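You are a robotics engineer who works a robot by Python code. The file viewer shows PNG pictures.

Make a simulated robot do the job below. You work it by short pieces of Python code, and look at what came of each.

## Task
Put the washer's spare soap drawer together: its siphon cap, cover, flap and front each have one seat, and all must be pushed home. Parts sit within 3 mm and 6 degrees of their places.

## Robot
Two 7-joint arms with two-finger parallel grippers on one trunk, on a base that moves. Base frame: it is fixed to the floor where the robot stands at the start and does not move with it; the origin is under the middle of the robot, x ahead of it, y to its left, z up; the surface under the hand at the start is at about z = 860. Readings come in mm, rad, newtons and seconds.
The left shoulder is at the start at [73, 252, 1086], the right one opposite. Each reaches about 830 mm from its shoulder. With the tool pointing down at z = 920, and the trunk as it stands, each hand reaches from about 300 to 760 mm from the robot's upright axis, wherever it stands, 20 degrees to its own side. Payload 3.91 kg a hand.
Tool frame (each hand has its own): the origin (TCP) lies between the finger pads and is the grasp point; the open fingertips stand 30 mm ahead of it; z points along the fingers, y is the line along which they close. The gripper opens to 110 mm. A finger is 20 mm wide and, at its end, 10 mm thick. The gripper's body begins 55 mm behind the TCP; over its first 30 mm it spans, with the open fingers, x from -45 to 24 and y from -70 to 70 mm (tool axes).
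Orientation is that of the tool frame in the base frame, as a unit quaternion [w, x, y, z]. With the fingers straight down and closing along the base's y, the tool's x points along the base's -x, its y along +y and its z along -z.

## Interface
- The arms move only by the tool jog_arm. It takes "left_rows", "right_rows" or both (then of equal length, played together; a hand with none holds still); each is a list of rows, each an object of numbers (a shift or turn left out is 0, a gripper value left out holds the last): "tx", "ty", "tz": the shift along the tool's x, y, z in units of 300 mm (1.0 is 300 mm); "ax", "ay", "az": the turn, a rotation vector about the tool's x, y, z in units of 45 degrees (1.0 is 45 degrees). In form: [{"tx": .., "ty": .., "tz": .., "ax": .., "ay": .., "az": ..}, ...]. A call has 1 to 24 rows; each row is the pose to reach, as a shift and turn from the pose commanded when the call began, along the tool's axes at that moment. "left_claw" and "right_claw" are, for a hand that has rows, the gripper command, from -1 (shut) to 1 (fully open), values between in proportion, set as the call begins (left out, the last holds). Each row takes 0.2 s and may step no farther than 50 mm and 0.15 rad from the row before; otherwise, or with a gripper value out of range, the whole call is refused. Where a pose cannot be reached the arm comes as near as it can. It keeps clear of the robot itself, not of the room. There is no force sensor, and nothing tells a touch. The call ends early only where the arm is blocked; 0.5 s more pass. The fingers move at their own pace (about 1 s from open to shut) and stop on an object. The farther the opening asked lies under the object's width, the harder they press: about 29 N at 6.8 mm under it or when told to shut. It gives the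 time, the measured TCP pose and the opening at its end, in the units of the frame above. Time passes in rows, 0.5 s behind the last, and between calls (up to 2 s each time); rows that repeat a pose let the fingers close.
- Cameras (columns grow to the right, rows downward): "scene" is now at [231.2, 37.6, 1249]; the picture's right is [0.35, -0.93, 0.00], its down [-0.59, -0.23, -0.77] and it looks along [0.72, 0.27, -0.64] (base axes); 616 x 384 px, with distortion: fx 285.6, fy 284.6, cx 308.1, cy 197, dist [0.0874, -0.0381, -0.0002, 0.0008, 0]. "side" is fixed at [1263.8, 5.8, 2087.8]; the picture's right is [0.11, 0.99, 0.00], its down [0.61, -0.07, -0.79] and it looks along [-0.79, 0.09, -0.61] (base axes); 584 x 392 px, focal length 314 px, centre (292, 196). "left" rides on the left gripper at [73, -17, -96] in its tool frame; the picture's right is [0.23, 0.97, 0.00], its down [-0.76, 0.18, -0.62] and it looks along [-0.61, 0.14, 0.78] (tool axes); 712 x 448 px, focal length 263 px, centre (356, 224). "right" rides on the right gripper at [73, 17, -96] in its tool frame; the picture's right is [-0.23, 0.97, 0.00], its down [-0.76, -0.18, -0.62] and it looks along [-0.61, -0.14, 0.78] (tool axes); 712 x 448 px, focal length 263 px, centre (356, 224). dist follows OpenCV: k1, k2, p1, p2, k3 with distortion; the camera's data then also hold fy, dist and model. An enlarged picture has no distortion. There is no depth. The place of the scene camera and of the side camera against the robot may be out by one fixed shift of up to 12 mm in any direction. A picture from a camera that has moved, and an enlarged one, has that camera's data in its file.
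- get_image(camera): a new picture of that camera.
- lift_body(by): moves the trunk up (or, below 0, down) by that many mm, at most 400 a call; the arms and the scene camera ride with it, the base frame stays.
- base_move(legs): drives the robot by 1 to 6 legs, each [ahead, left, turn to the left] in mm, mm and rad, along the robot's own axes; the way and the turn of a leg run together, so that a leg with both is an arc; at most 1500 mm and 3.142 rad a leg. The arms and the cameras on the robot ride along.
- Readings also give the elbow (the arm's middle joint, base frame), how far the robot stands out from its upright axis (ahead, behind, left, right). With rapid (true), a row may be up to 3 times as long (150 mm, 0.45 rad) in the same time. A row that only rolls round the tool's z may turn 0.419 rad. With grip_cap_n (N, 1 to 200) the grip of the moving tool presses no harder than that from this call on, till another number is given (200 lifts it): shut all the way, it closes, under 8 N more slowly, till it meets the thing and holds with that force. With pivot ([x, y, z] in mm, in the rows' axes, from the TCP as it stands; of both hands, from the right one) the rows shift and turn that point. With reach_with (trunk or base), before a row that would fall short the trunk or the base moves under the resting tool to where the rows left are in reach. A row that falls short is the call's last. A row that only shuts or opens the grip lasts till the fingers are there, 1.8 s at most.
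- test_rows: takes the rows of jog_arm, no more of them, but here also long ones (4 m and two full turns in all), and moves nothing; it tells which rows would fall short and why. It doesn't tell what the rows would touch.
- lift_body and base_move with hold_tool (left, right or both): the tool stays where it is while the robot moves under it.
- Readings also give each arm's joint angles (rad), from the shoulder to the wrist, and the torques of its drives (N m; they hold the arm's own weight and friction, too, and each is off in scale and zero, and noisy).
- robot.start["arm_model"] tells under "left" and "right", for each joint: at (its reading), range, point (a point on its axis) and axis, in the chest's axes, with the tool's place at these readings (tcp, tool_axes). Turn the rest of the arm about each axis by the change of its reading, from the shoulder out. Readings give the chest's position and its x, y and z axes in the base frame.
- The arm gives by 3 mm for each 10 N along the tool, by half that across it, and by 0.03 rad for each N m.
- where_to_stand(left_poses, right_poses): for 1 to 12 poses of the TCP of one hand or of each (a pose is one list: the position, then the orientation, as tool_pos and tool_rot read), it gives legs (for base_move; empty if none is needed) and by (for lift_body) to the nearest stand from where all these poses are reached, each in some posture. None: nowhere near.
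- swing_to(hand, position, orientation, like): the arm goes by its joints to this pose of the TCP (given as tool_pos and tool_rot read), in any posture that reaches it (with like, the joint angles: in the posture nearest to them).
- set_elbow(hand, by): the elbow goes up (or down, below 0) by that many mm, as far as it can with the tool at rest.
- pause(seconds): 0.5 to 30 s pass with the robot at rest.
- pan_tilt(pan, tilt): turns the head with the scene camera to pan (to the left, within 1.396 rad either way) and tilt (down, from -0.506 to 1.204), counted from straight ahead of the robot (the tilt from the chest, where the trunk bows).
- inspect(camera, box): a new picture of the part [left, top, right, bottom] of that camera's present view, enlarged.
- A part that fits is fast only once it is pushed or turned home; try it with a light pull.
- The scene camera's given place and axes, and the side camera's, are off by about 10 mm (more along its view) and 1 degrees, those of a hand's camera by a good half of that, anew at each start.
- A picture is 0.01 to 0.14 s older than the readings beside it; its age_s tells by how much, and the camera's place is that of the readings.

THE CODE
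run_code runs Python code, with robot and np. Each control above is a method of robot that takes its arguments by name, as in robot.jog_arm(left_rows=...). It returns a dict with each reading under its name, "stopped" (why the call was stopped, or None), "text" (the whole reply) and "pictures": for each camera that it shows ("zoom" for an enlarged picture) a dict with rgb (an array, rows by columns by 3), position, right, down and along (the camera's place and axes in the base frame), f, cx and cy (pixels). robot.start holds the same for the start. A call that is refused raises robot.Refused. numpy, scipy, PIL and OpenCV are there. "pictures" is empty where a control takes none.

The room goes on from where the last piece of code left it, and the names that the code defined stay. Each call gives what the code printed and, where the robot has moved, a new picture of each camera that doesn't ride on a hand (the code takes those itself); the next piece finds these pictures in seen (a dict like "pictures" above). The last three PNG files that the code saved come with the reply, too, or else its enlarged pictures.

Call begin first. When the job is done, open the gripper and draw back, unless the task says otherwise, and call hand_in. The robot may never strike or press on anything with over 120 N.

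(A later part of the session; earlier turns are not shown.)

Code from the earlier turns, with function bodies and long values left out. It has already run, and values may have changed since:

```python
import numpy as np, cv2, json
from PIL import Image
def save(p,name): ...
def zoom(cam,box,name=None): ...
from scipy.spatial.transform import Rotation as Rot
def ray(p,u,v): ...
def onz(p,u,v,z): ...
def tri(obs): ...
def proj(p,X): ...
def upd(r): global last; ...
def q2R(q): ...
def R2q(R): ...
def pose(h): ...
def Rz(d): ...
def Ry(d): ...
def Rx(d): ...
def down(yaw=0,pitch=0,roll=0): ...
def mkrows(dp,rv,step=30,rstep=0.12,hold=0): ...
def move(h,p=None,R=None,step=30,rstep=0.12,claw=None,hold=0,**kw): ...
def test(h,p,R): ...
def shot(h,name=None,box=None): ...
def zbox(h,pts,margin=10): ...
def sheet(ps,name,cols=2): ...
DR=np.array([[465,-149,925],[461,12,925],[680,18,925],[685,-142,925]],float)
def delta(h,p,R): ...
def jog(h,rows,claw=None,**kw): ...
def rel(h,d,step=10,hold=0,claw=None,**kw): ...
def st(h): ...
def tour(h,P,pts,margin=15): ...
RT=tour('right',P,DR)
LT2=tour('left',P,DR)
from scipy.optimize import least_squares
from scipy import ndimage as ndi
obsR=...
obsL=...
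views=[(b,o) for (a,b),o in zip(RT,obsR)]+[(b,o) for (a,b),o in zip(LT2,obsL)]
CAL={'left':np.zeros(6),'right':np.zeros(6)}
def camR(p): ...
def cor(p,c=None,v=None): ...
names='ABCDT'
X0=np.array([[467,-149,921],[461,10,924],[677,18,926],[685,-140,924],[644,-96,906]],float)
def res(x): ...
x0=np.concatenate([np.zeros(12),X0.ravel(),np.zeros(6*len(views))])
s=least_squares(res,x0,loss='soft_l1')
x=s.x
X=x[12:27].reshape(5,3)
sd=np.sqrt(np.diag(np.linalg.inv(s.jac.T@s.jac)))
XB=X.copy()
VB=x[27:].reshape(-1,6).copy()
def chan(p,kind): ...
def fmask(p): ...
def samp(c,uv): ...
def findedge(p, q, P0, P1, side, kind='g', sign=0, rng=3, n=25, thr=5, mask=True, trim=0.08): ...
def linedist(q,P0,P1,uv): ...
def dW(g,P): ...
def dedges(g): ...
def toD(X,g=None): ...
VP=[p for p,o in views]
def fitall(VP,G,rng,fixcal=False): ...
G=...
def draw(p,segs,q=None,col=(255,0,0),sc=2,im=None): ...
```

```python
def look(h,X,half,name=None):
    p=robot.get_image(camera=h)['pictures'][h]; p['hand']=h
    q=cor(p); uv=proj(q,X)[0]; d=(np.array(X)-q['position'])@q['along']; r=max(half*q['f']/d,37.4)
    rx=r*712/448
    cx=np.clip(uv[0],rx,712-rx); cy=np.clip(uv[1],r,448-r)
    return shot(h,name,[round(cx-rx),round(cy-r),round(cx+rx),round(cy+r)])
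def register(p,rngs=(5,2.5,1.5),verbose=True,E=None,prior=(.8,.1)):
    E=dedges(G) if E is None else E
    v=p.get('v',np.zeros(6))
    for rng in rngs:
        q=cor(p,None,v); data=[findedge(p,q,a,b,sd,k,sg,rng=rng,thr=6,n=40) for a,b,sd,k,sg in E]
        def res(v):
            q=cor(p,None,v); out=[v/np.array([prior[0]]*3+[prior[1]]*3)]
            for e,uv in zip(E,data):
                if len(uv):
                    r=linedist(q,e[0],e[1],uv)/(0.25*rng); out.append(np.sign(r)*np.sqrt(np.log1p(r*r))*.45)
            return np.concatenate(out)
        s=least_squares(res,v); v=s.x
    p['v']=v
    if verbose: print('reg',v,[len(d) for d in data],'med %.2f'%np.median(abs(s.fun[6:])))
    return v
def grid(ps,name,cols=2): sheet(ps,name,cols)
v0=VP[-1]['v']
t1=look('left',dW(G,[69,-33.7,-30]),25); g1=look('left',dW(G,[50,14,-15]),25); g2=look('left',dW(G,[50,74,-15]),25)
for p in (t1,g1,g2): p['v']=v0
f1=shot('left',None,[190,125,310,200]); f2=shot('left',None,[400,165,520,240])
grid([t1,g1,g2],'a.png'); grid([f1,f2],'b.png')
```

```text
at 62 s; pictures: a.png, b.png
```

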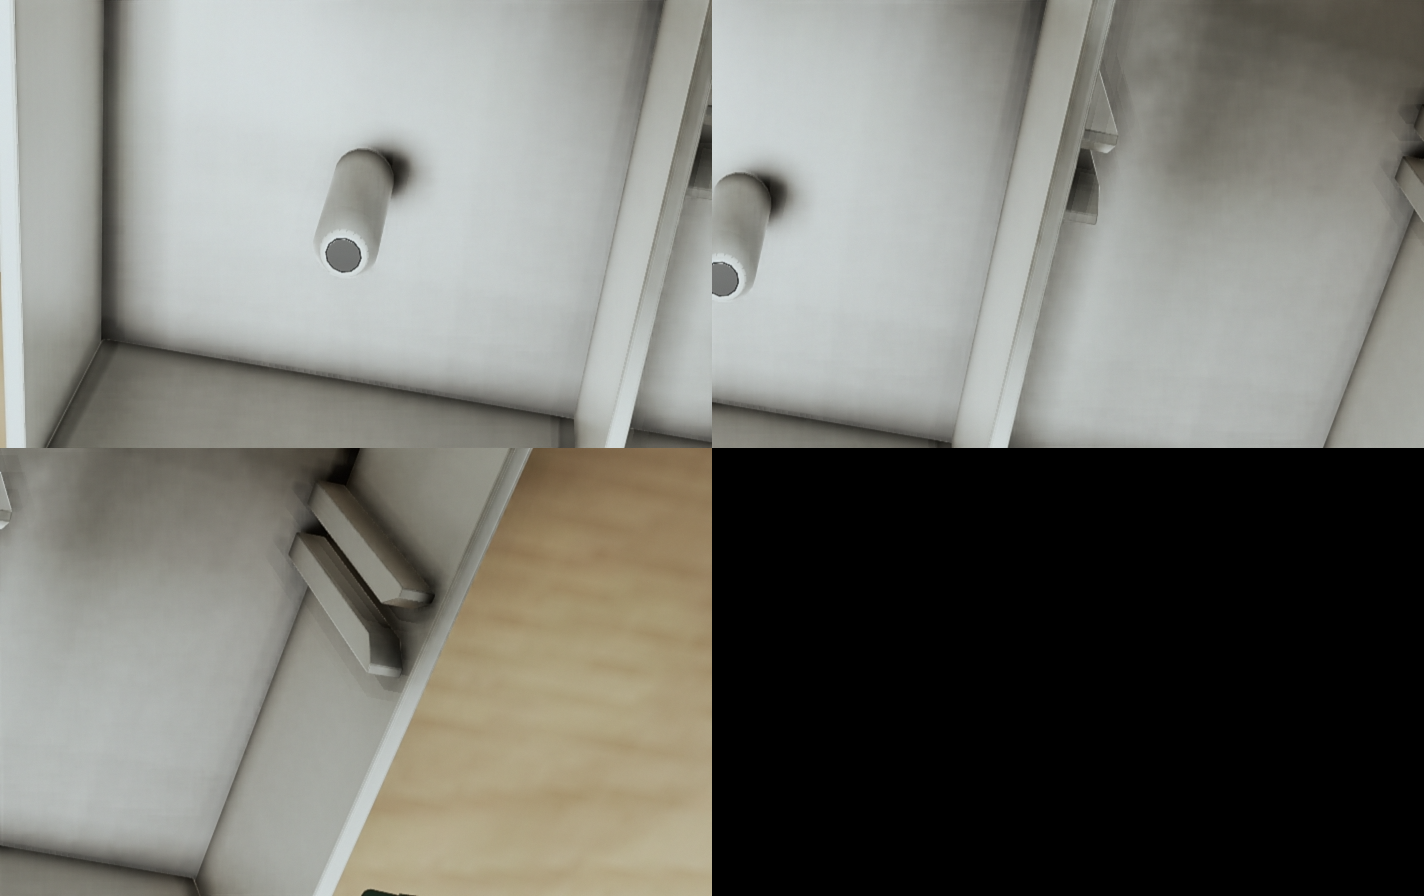

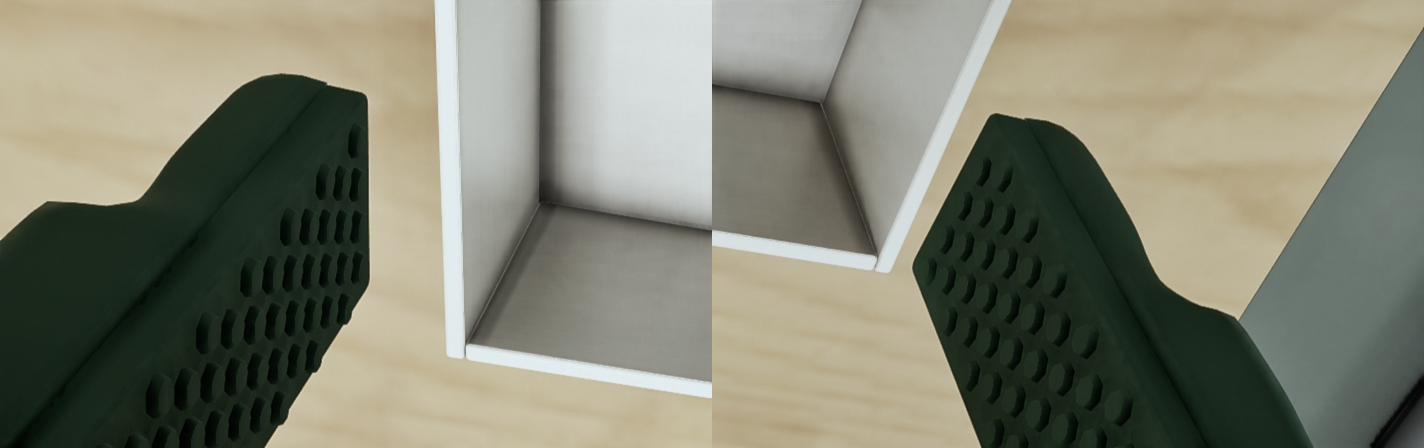

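```python
def toolcam(p):
    q=cor(p,None,np.zeros(6)); R=p['tR']
    return dict(rgb=p['rgb'],position=R.T@(q['position']-p['tp']),right=R.T@q['right'],down=R.T@q['down'],along=R.T@q['along'],f=p['f'],cx=p['cx'],cy=p['cy'])
print(toolcam(f1)['position'])
for p,uv in [(f1,(367,93)),(f1,(370,284)),(f2,(281,112)),(f2,(200,267))]: print(onz(toolcam(p),*uv,30))
def fullreg(h,box=None):
    p=shot(h,None,box); register(p); return p
DET=[]
for pp,R in [([640,-10,985],down(0,25)),([630,-20,985],down(-90,10)),([630,-30,985],down(80,10))]:
    t=test('left',pp,R)
    if 'every' not in t: print(t); continue
    move('left',[pp[0],pp[1],1010],R); move('left',pp,R,hold=3); st('left')
    a=fullreg('left',zbox('left',DR,15))
    ps=[look('left',dW(G,X),22) for X in ([69,-33.7,-30],[50,14,-20],[50,74,-20])]
    for p in ps: p['v']=a['v']
    DET.append([a]+ps)
    move('left',[pp[0],pp[1],1010],R)
for i,d in enumerate(DET): grid(d,'abc'[i]+'.png')
```

```text
[  72.53  -14.02 -105.36]
[  8.71 -55.48  30.  ]
[-10.6  -55.49  30.  ]
[ 8.03 56.1  30.  ]
[-11.41  55.99  30.  ]
left [641.8  -9.8 984.6] ypr [-0.08 24.82 -0.37] | meas-cmd [ 1.8  0.2 -0.4] [-0.34 -0.18  0.07] w 110.3 q [ 2.34  0.03 -1.81  0.82  2.21 -1.87  0.81] t 64.6
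reg [ 1.79 -1.27  1.1  -0.07  0.    0.05] [25, 34, 0, 10, 25, 34, 0, 28, 31, 19, 40, 39] med 0.25
left [628.9 -20.7 984.3] ypr [-90.16  10.23  -0.01] | meas-cmd [-1.1 -0.7 -0.7] [ 0.23  0.01 -0.16] w 110.3 q [ 2.38  0.13 -1.7   1.29  1.77 -1.72 -0.43] t 69.5
reg [-0.16 -0.55  0.15 -0.03 -0.04  0.04] [0, 28, 26, 28, 0, 32, 26, 28, 29, 11, 19, 19] med 0.23
left [631.1 -30.9 985.3] ypr [80.08  9.94  0.11] | meas-cmd [ 1.1 -0.9  0.3] [0.08 0.1  0.06] w 110.3 q [ 2.53  0.24 -1.92  1.38  2.13 -1.29  2.42] t 76.8
reg [ 1.44 -0.58 -0.1   0.04 -0.03  0.03] [0, 30, 38, 31, 0, 17, 39, 34, 38, 40, 35, 35] med 0.28
at 77 s; pictures: scene, side, a.png, b.png, c.png
```

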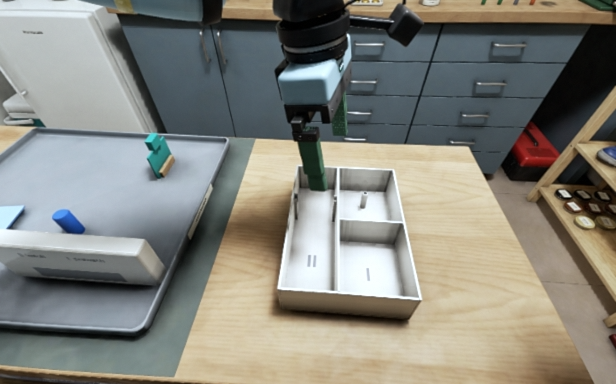

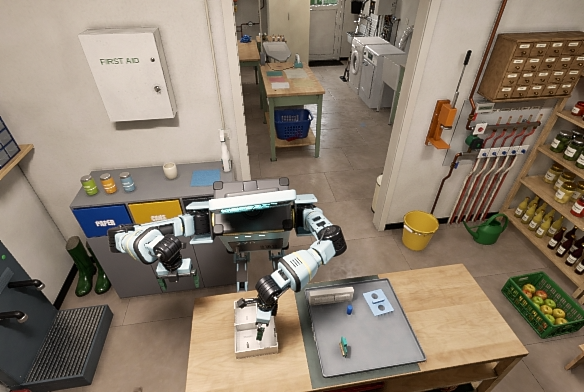

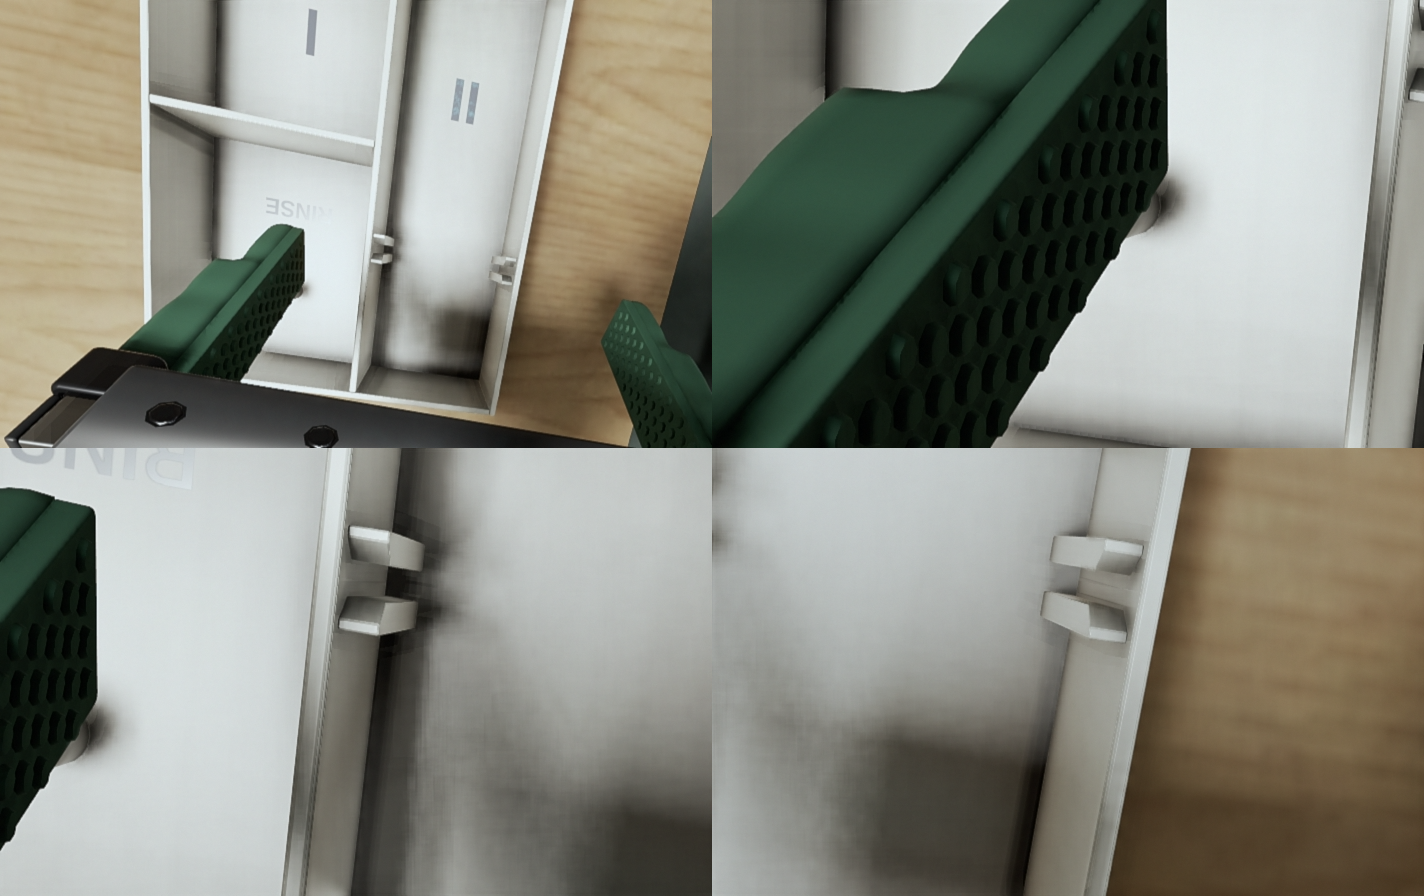

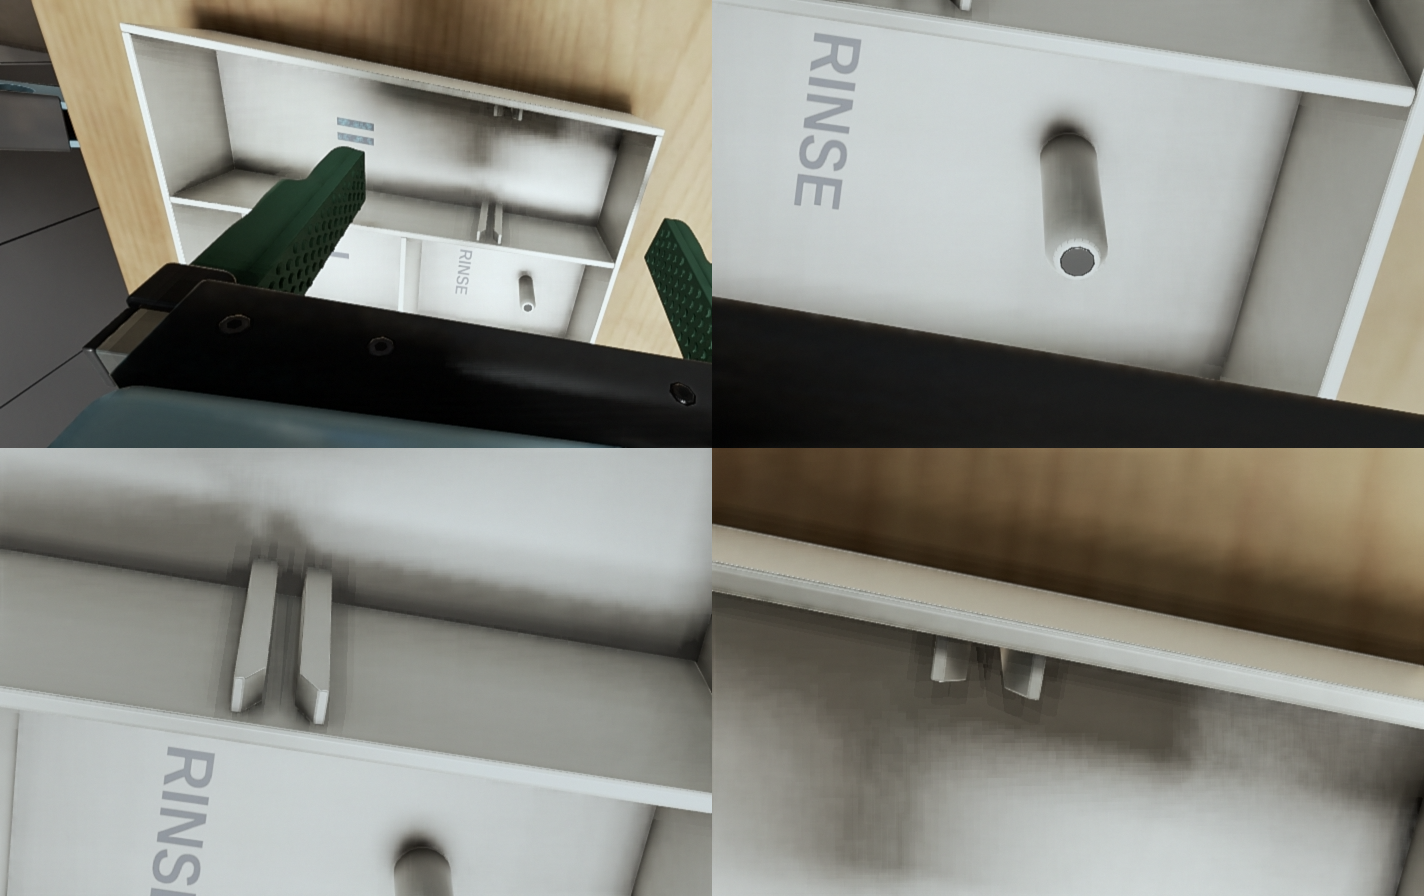

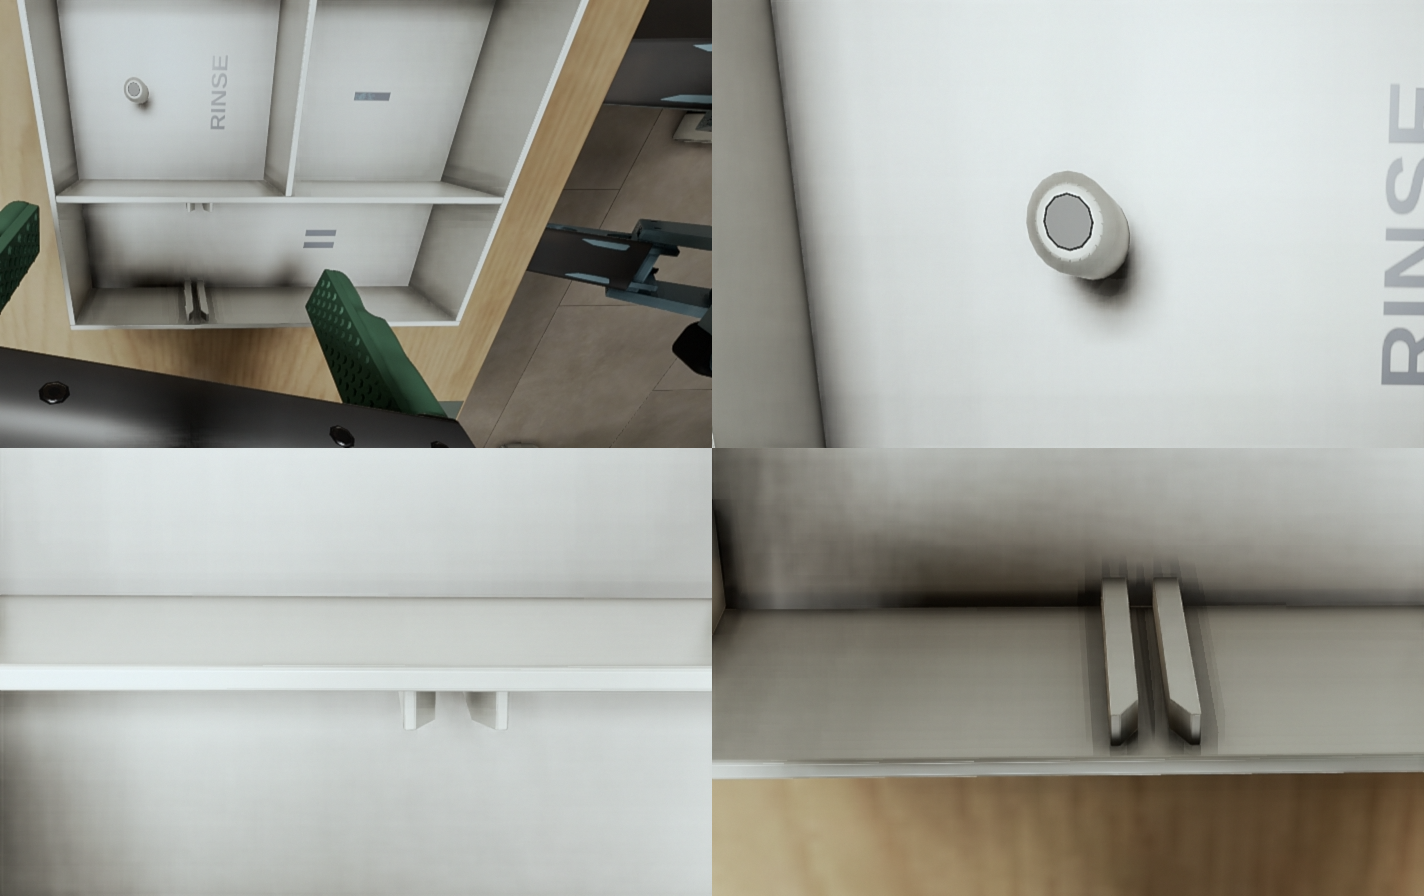

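```python
VP2=VP+[d[0] for d in DET]
G=fitall(VP2,G,1.5)
print(np.array([p['v'] for p in VP2[-4:]]))
for d in DET:
    for p in d[1:]: p['v']=d[0]['v']
for p in (t1,g1,g2): p['v']=VP[-1]['v']
def T3(*obs):
    X,e=tri([(cor(p),u,v) for p,u,v in obs]); return X,e
def TD(name,*obs):
    X,e=T3(*obs); print(name,toD(X),e); return toD(X)
tube=TD('tube',(t1,343,255),(DET[1][1],365,261),(DET[2][1],356,222))
TD('div near',(DET[1][2],233,229),(DET[0][2],390,83),(DET[2][2],507,281))
TD('div far',(DET[1][2],328,242),(DET[0][2],377,188),(DET[2][2],404,281))
TD('wall near',(DET[0][3],392,90),(DET[2][3],489,266),(DET[1][3],220,232))
TD('wall far',(DET[0][3],377,190),(DET[2][3],398,266),(DET[1][3],326,252))
TD('floor corner',(t1,103,340),(VP[13],98,8))
TD('floor corner2',(t1,575,417),(VP[13],136,204))
def onplane(p,u,v,ax,val):
    o,d=ray(cor(p),u,v); o=toD(o); d=d@Rz(G[3]); return o+d*(val-o[ax])/d[ax]
print('floor',onplane(t1,103,340,0,G[4]/2-3),onplane(t1,575,417,0,G[4]/2-3))
for uv in [(403,130),(415,130),(442,130),(465,130),(425,252),(455,252),(408,266),(479,266)]: print(onplane(DET[2][3],*uv,1,71.7))
print('tube dia',onplane(DET[2][1],315,215,2,tube[2]-2)-tube,onplane(DET[2][1],332,222,2,tube[2])-tube,onplane(DET[2][1],380,222,2,tube[2])-tube)
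```

```text
[ 2.74  5.78 -8.19 -0.39  0.1  -0.16] [-3.94 -2.82  5.28 -0.28  0.32  0.06] [583.32 -61.95 916.22   2.61 218.64 159.05   2.81  10.44  -1.44]
sd [0.29 0.53 0.88 0.05 0.08 0.11 0.37 0.57 0.88 0.06 0.09 0.11 0.16 0.16 0.89 0.13 0.52 0.38 0.02 0.04 0.04] n 3908 med 0.22174913884549102
[[-0.02  1.35  0.55  0.06 -0.03  0.01]
 [ 0.97 -0.86  1.11 -0.09 -0.01  0.04]
 [-0.17 -0.27  0.04 -0.02 -0.01  0.03]
 [ 0.83 -0.35 -0.2   0.01 -0.04  0.02]]
tube [ 69.67 -33.92 -18.86] [0.06 0.06 0.03]
div near [33.61 16.78 -3.08] [0.1  0.05 0.1 ]
div far [45.89 16.78 -3.35] [0.12 0.16 0.06]
wall near [33.77 71.57 -2.77] [0.22 0.1  0.15]
wall far [45.97 71.71 -3.06] [0.06 0.07 0.08]
floor corner [100.01 -73.08 -36.45] [0.61 0.61]
floor corner2 [106.11   9.26 -50.4 ] [0.2 0.2]
floor [106.32 -76.14 -50.03] [106.32   9.27 -51.21]
[ 43.77  71.7  -51.19]
[ 41.83  71.7  -51.15]
[ 37.47  71.7  -51.08]
[ 33.74  71.7  -51.02]
[42.2  71.7  -7.21]
[38.08 71.7  -7.12]
[44.69 71.7  -3.05]
[35.1  71.7  -2.84]
tube dia [ 4.68 -0.67 -2.  ] [ 2.65  0.05 -0.  ] [-2.62 -0.01 -0.  ]
at 77 s; pictures: none, as the robot has not moved
```

```python
def view(h,pp,R,targets,zsafe=None):
    t=test(h,pp,R)
    if 'every' not in t: print(pp,t[:250]); return None
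    move(h,pp,R,hold=3); st(h)
    a=shot(h)
    return [a]+[look(h,X,half) for X,half in targets]
FL=np.array([703,268,900.]); CP=np.array([548,332,888.]); CV=np.array([518,465,875.]); FR=np.array([485,262,910.])
move('left',[600,100,1040],down(70))
V1=view('left',[690,215,1010],down(85,0),[(FL,55)])
V2=view('left',[670,270,1010],down(10,0),[(FL,55)])
V3=view('left',[680,330,1010],down(-70,0),[(FL,55)])
V4=view('left',[570,350,1010],down(-80,0),[(CP,35),(FR,100)])
grid([V[1] for V in (V1,V2,V3,V4) if V],'a.png'); grid([V[0] for V in (V1,V2,V3,V4) if V],'b.png')
```

```text
left [ 691.2  216.2 1011.2] ypr [85.13  0.08 -0.08] | meas-cmd [1.2 1.2 1.2] [-0.08 -0.08  0.13] w 110.3 q [ 2.57  0.59 -2.02  1.27  1.99 -1.52  2.08] t 80.7
left [ 670.3  270.  1010.7] ypr [9.98 0.23 0.02] | meas-cmd [0.3 0.  0.7] [-0.02  0.23 -0.02] w 110.3 q [ 2.54  0.75 -1.91  1.36  1.88 -1.6   0.73] t 83.6
left [ 680.7  330.  1010.7] ypr [-69.96  -0.23  -0.12] | meas-cmd [0.7 0.  0.7] [-0.25  0.04  0.04] w 110.3 q [ 2.49  0.81 -1.84  1.24  1.82 -1.66 -0.82] t 86.7
left [ 568.2  349.9 1009.3] ypr [-79.86  -0.01   0.16] | meas-cmd [-1.8 -0.1 -0.7] [ 0.01 -0.16  0.14] w 110.3 q [ 2.56  1.16 -1.8   1.76  1.78 -1.72 -0.8 ] t 88.2
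at 88 s; pictures: scene, side, a.png, b.png
```

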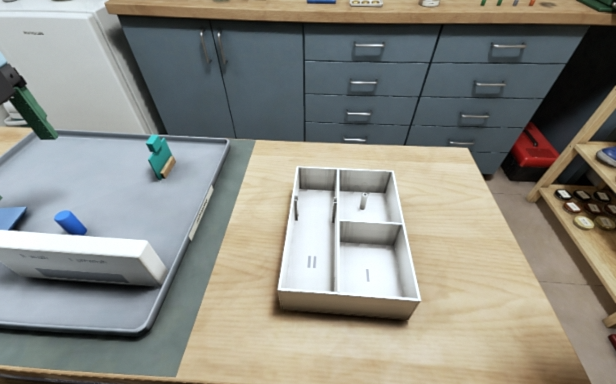

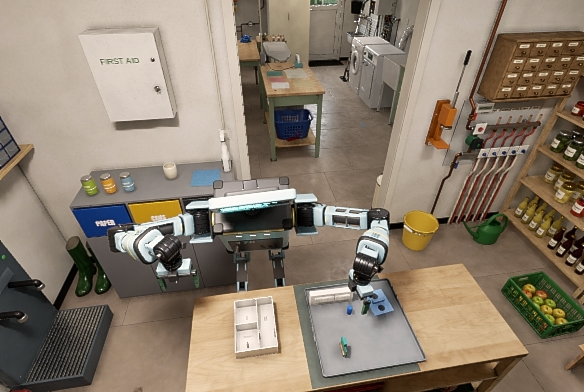

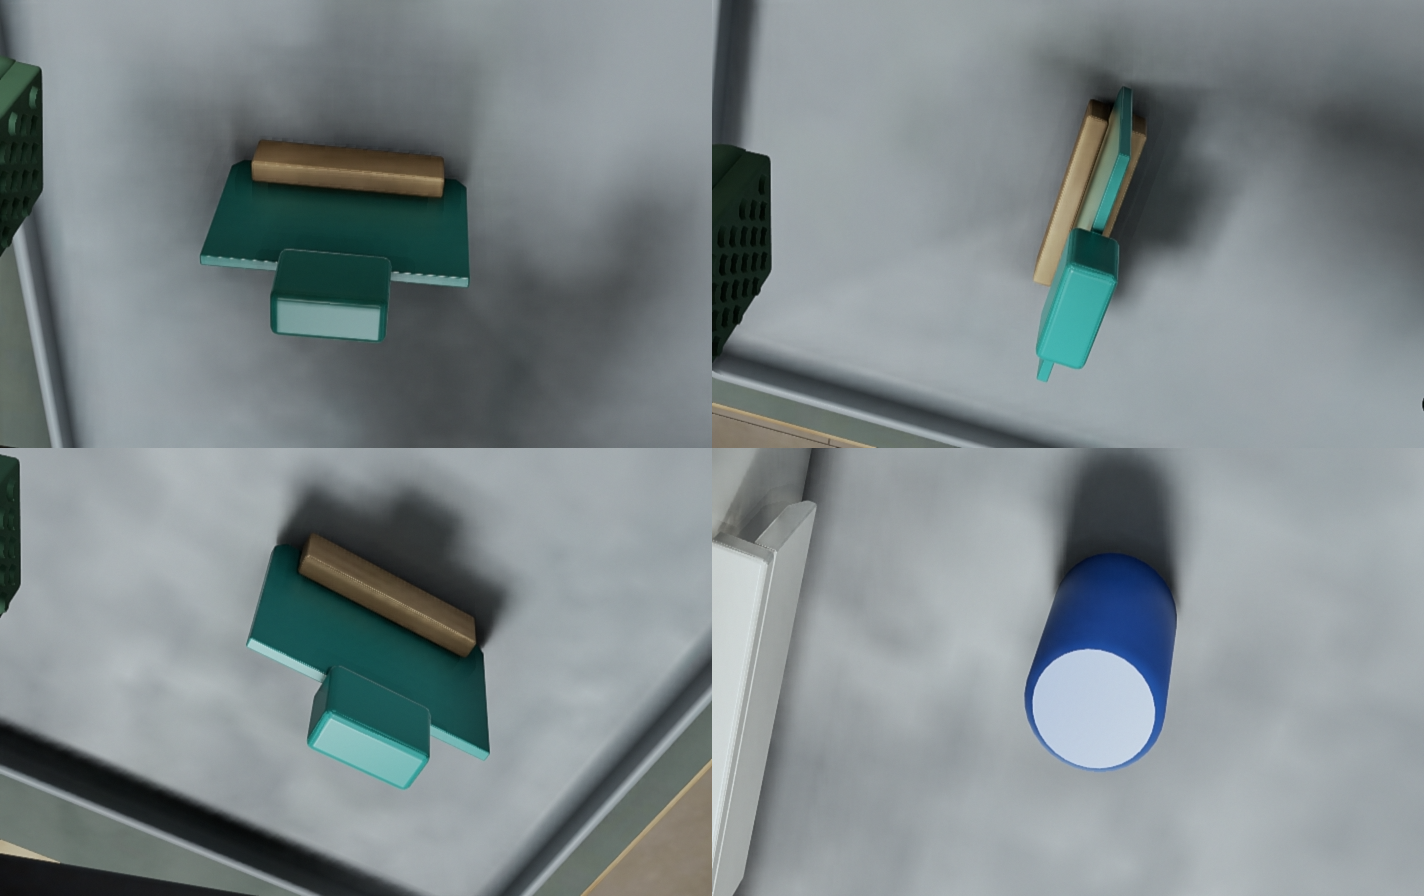

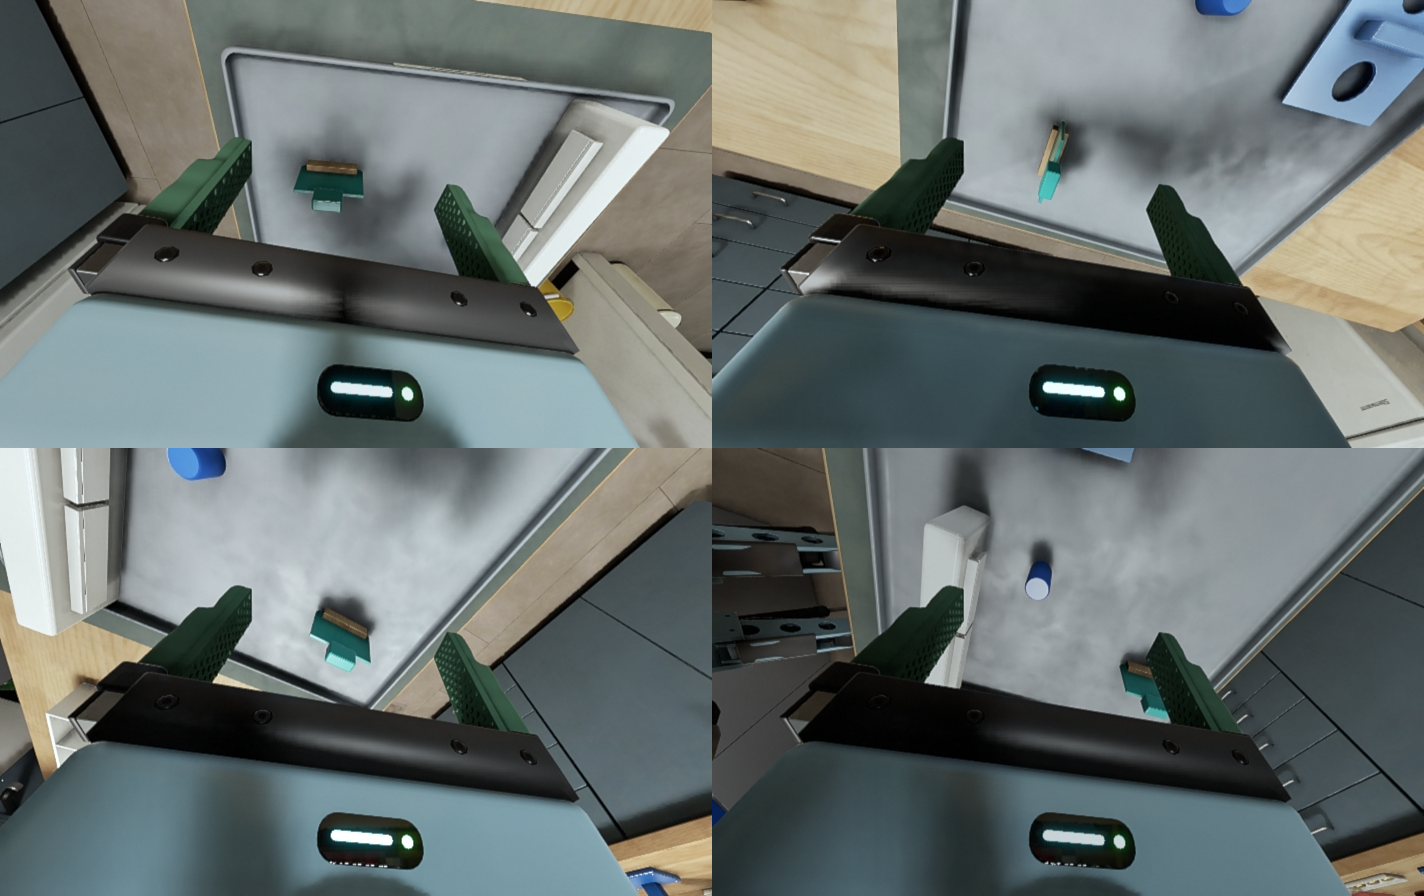

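```python
V5=view('left',[520,440,1000],down(-100,0),[(CP,35),(CV,75),(FR+[10,50,0],60),(FR,110)])
V6=view('left',[520,450,980],down(-10,0),[(CV,70),(CP,35)])
move('left',[540,400,1020],down(40))
V7=view('left',[540,410,1010],down(75,0),[(CV,70),(CP,35)])
V8=view('left',[560,290,1020],down(120,0),[(CP,35),(FR,110),(FR+[10,50,0],60),(FR+[10,-50,0],60)])
grid([V5[2],V6[1],V7[1],V7[2]],'a.png'); grid([V5[1],V5[3],V5[4],V4[2]],'b.png'); 
if V8: grid(V8[1:],'c.png')
```

```text
left [ 518.1  439.4 1002.4] ypr [-99.98  -0.09  -0.07] | meas-cmd [-1.9 -0.6  2.4] [-0.07  0.09  0.02] w 110.3 q [ 2.56  1.4  -1.76  1.78  1.7  -1.8  -1.35] t 89.8
left [519.7 449.8 979.2] ypr [-9.98  0.    0.  ] | meas-cmd [-0.3 -0.2 -0.8] [-0.    0.    0.02] w 110.3 q [ 2.45  1.42 -1.71  1.77  1.66 -1.76  0.18] t 93.2
left [ 540.1  410.1 1010.4] ypr [74.89  0.23 -0.11] | meas-cmd [0.1 0.1 0.4] [-0.25 -0.05 -0.11] w 110.3 q [ 2.48  1.31 -1.67  1.76  1.72 -1.8   1.77] t 97.1
left [ 559.4  288.2 1021.3] ypr [120.     0.06   0.1 ] | meas-cmd [-0.6 -1.8  1.3] [-0.1   0.06 -0.  ] w 110.3 q [ 2.52  1.07 -1.71  1.84  1.82 -1.73  2.87] t 99.2
at 99 s; pictures: scene, side, a.png, b.png, c.png
```

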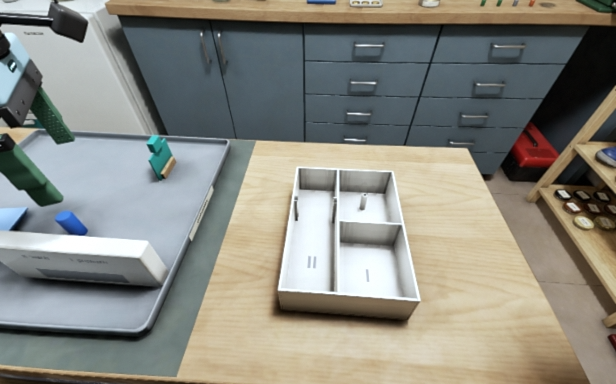

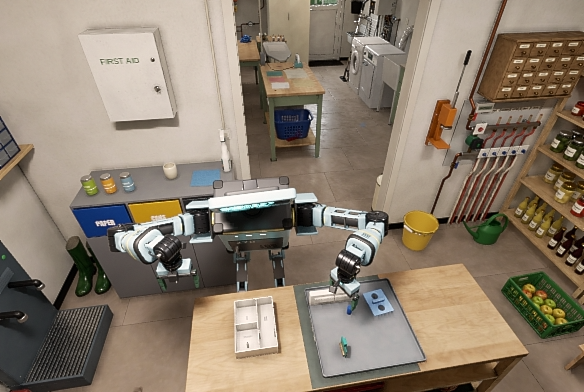

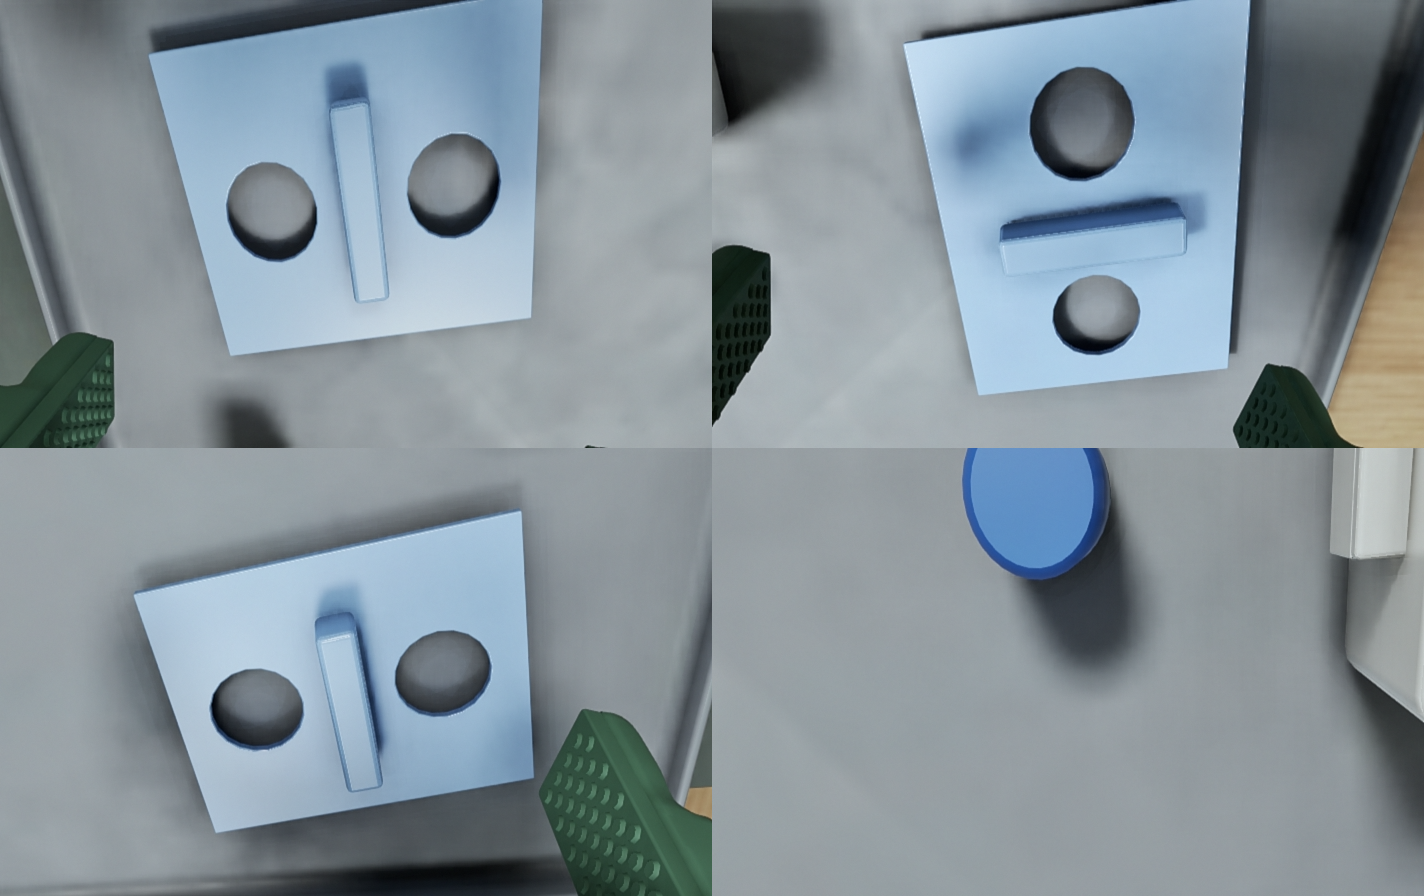

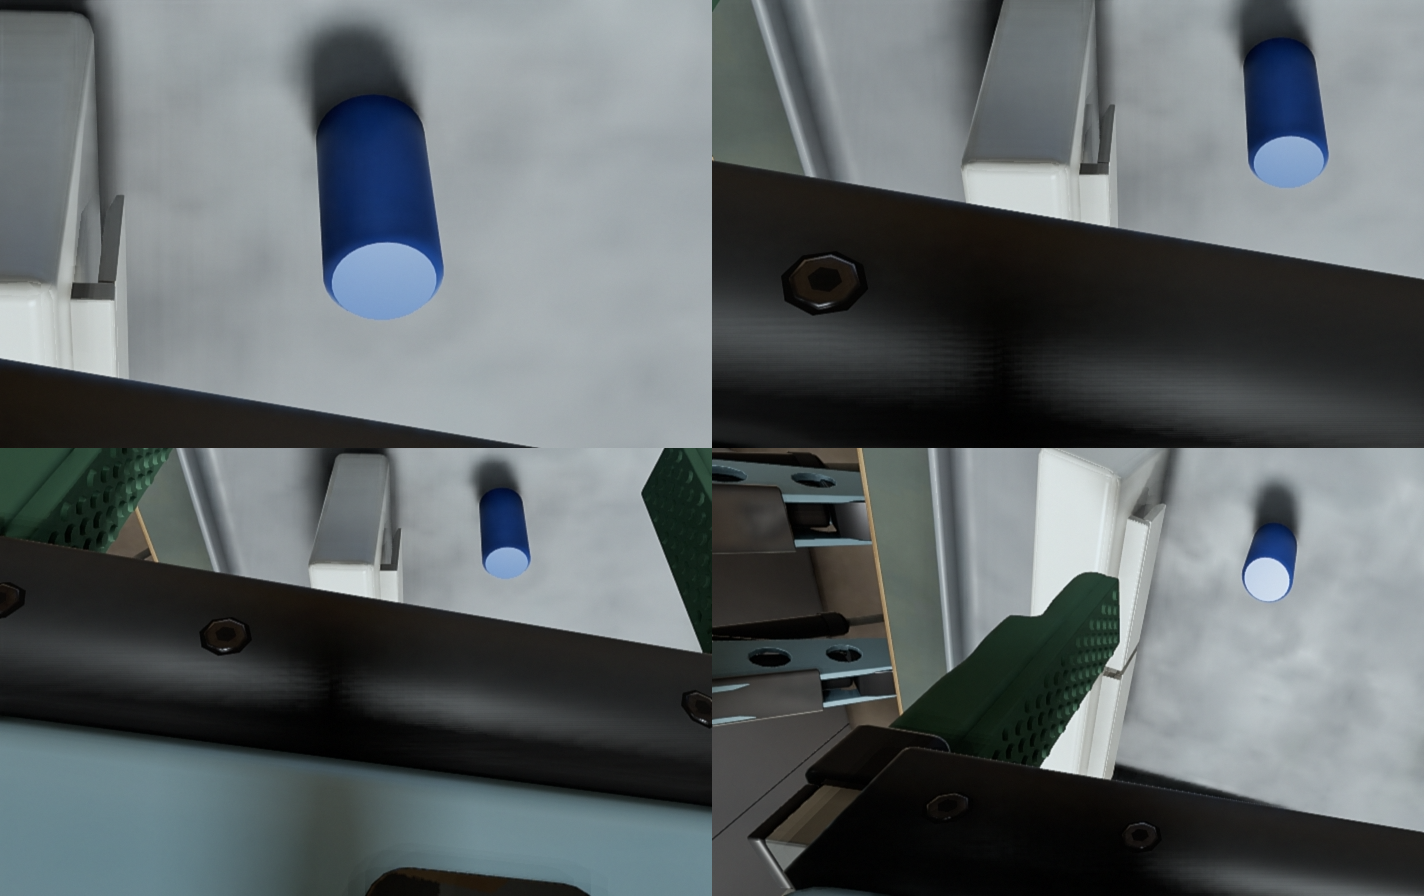

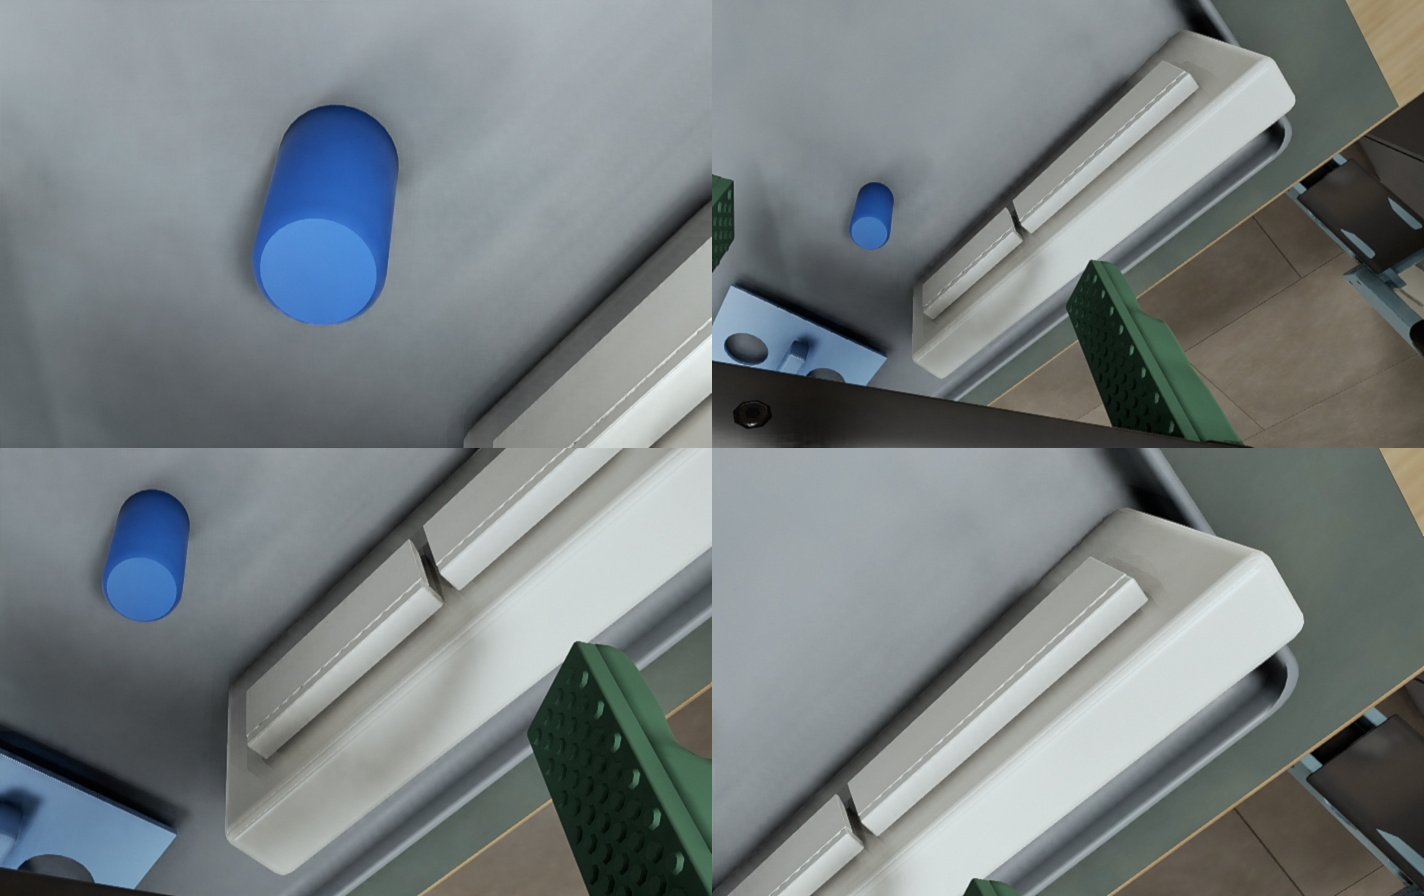

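```python
def TW(name,*obs):
    X,e=T3(*obs); print(name,X,e); return X
capT=TW('cap top',(V4[1],382,261),(V5[1],384,281),(V8[1],317,270))
print('cap top r',[np.linalg.norm(onz(cor(V4[1]),u,v,capT[2])-capT) for u,v in [(321,261),(443,261),(382,201),(382,321)]])
print('cap outer r',[np.linalg.norm(onz(cor(V4[1]),u,v,capT[2]-2)-onz(cor(V4[1]),383,252,capT[2]-2)) for u,v in [(313,250),(453,255)]])
nr_=TW('cv nr',(V5[2],231,356),(V6[1],192,43),(V7[1],521,63))
nl_=TW('cv nl',(V5[2],149,55),(V7[1],534,330))
fr_=TW('cv fr',(V5[2],531,318),(V6[1],267,395),(V7[1],134,146))
fl_=TW('cv fl',(V6[1],516,368),(V7[1],216,384))
print(np.linalg.norm(nr_-nl_),np.linalg.norm(fr_-fl_),np.linalg.norm(nr_-fr_),np.linalg.norm(nl_-fl_),(nr_+nl_+fr_+fl_)/4,np.degrees(np.arctan2(*(fr_+fl_-nr_-nl_)[[1,0]])))
h1=TW('h left',(V5[2],349,105),(V7[1],365,341)); h2=TW('h right',(V5[2],372,299),(V7[1],337,189)); print((h1+h2)/2,np.linalg.norm(h1-h2))
TW('hole n',(V5[2],272,212),(V6[1],370,124),(V7[1],443,225)); TW('hole f',(V5[2],454,186),(V6[1],384,315),(V7[1],257,261))
fa=TW('flap far top',(V1[1],201,260),(V3[1],488,307),(V2[1],330,380)); fb=TW('flap near top',(V1[1],468,282),(V3[1],249,194),(V2[1],412,155))
print(np.linalg.norm(fa-fb),(fa+fb)/2,np.degrees(np.arctan2(*(fa-fb)[[1,0]])))
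fh=TW('flap handle',(V1[1],328,320),(V2[1],366,317),(V3[1],365,303))
TW('flap near bottom',(V1[1],460,182),(V3[1],279,97),(V2[1],414,88))
```

```text
cap top [552.21 334.84 906.03] [0.75 0.42 0.36]
cap top r [np.float64(8.273412486377147), np.float64(9.720470359344958), np.float64(9.198612801628657), np.float64(9.0532505410493)]
cap outer r [np.float64(10.349513385392136), np.float64(10.369200765984525)]
cv nr [473.04 416.59 875.43] [0.63 0.63 0.6 ]
cv nl [456.29 506.26 875.9 ] [0.3 0.3]
cv fr [583.59 437.32 875.14] [0.46 0.57 0.39]
cv fl [567.04 527.79 874.22] [0.17 0.17]
91.22055141537592 91.97928894528077 112.47606388339298 112.83946164808476 [519.99 471.99 875.17] 10.810918702360206
h left [515.02 498.83 890.4 ] [0.38 0.38]
h right [524.74 445.39 890.64] [0.15 0.15]
[519.88 472.11 890.52] 54.32776304251182
hole n [490.13 466.58 873.67] [0.31 0.25 0.49]
hole f [549.47 477.67 873.69] [0.12 0.36 0.43]
flap far top [737.95 274.5  915.4 ] [0.66 0.58 1.08]
flap near top [675.07 271.13 915.35] [0.66 0.66 1.03]
62.97032608113261 [706.51 272.82 915.37] 3.0650908913912462
flap handle [705.91 272.94 935.2 ] [0.84 1.12 1.  ]
flap near bottom [676.34 271.09 865.68] [0.86 0.95 1.38]
at 99 s; pictures: none, as the robot has not moved
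```

```python
def claw(w): return 2*w/110-1
def circ(c,r,n=36,R=np.eye(3)):
    a=np.linspace(0,2*np.pi,n+1); P=np.array(c)+np.stack([r*np.cos(a),r*np.sin(a),0*a],1)@R.T
    return [(P[i],P[i+1]) for i in range(n)]
def cyl(top,r=10.5,h=41,R=np.eye(3)): 
    z=R[:,2]; return circ(top,r-1.5,R=R)+circ(top-1.5*z,r,R=R)+circ(top-h*z,r,R=R)
move('left',[552.2,334.8,1020],down(0),claw=claw(46))
move('left',[552.2,334.8,955],down(0),step=15,hold=3); st('left')
c1=look('left',capT-[0,0,20],40)
Image.fromarray(draw(c1,cyl(capT))).save('a.png')
```

```text
left [551.7 334.5 953.3] ypr [ 0.23  0.12 -0.23] | meas-cmd [-0.5 -0.3 -1.7] [-0.23  0.11  0.23] w 45.9 q [ 2.29  1.21 -1.63  1.88  1.67 -1.66  0.68] t 104.8
at 105 s; pictures: scene, side, a.png
```

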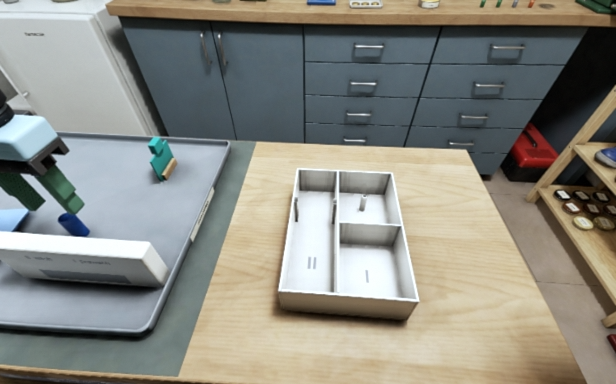

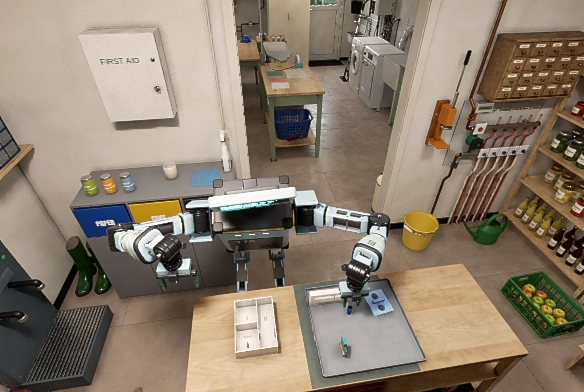

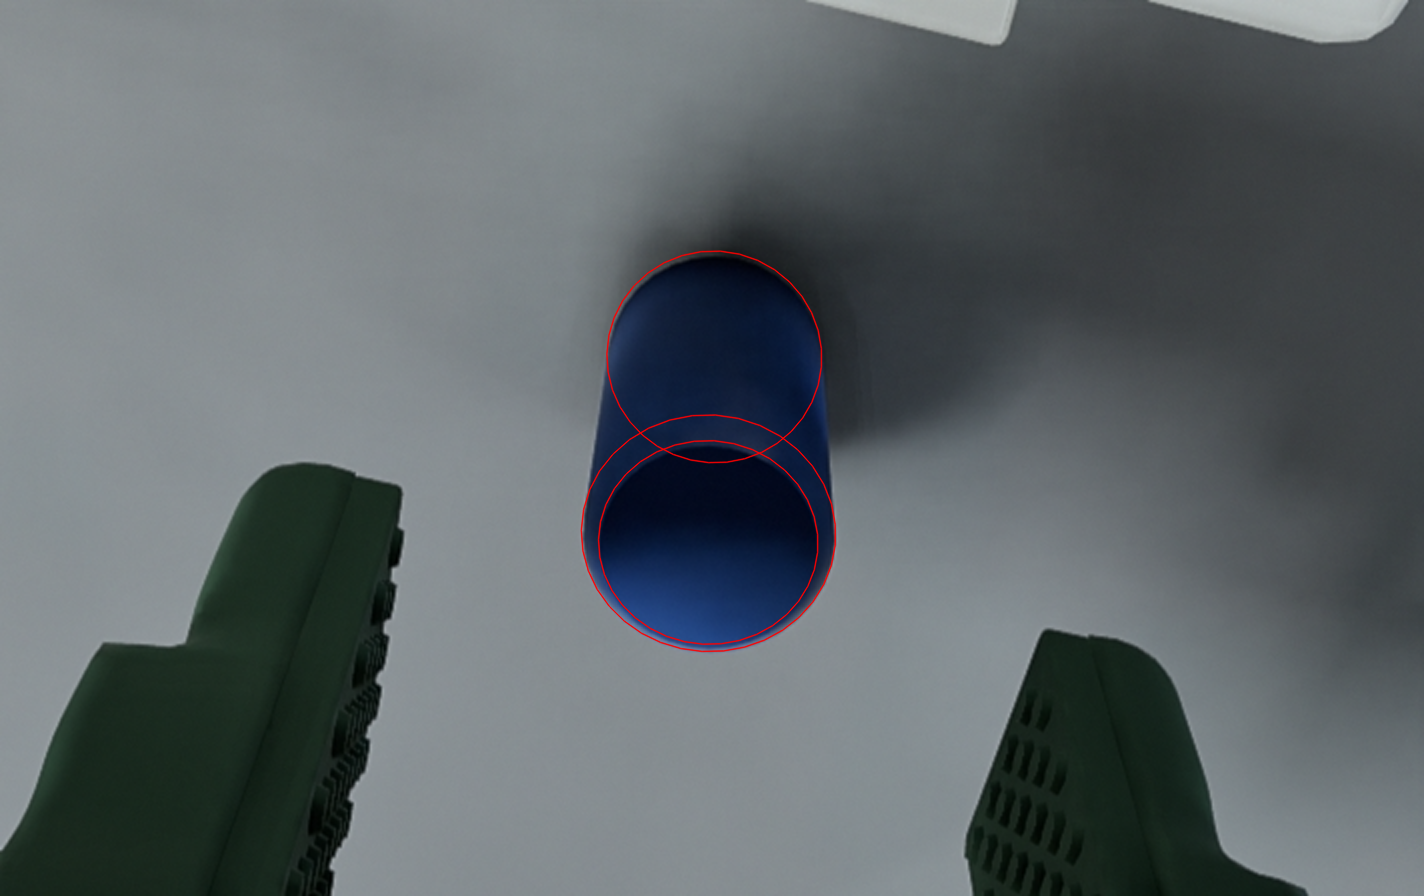

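```python
move('left',[551.6,334.9,911.5],down(0),step=8,hold=2,claw=claw(32)); st('left')
c2=look('left',capT-[0,0,20],30)
Image.fromarray(draw(c2,cyl(capT))).save('a.png')
```

```text
left [551.2 334.6 911.2] ypr [-0.23  0.11 -0.23] | meas-cmd [-0.4 -0.3 -0.3] [-0.23  0.11 -0.23] w 31.9 q [ 2.18  1.22 -1.66  1.9   1.6  -1.55  0.67] t 106.5
at 107 s; pictures: scene, side, a.png
```

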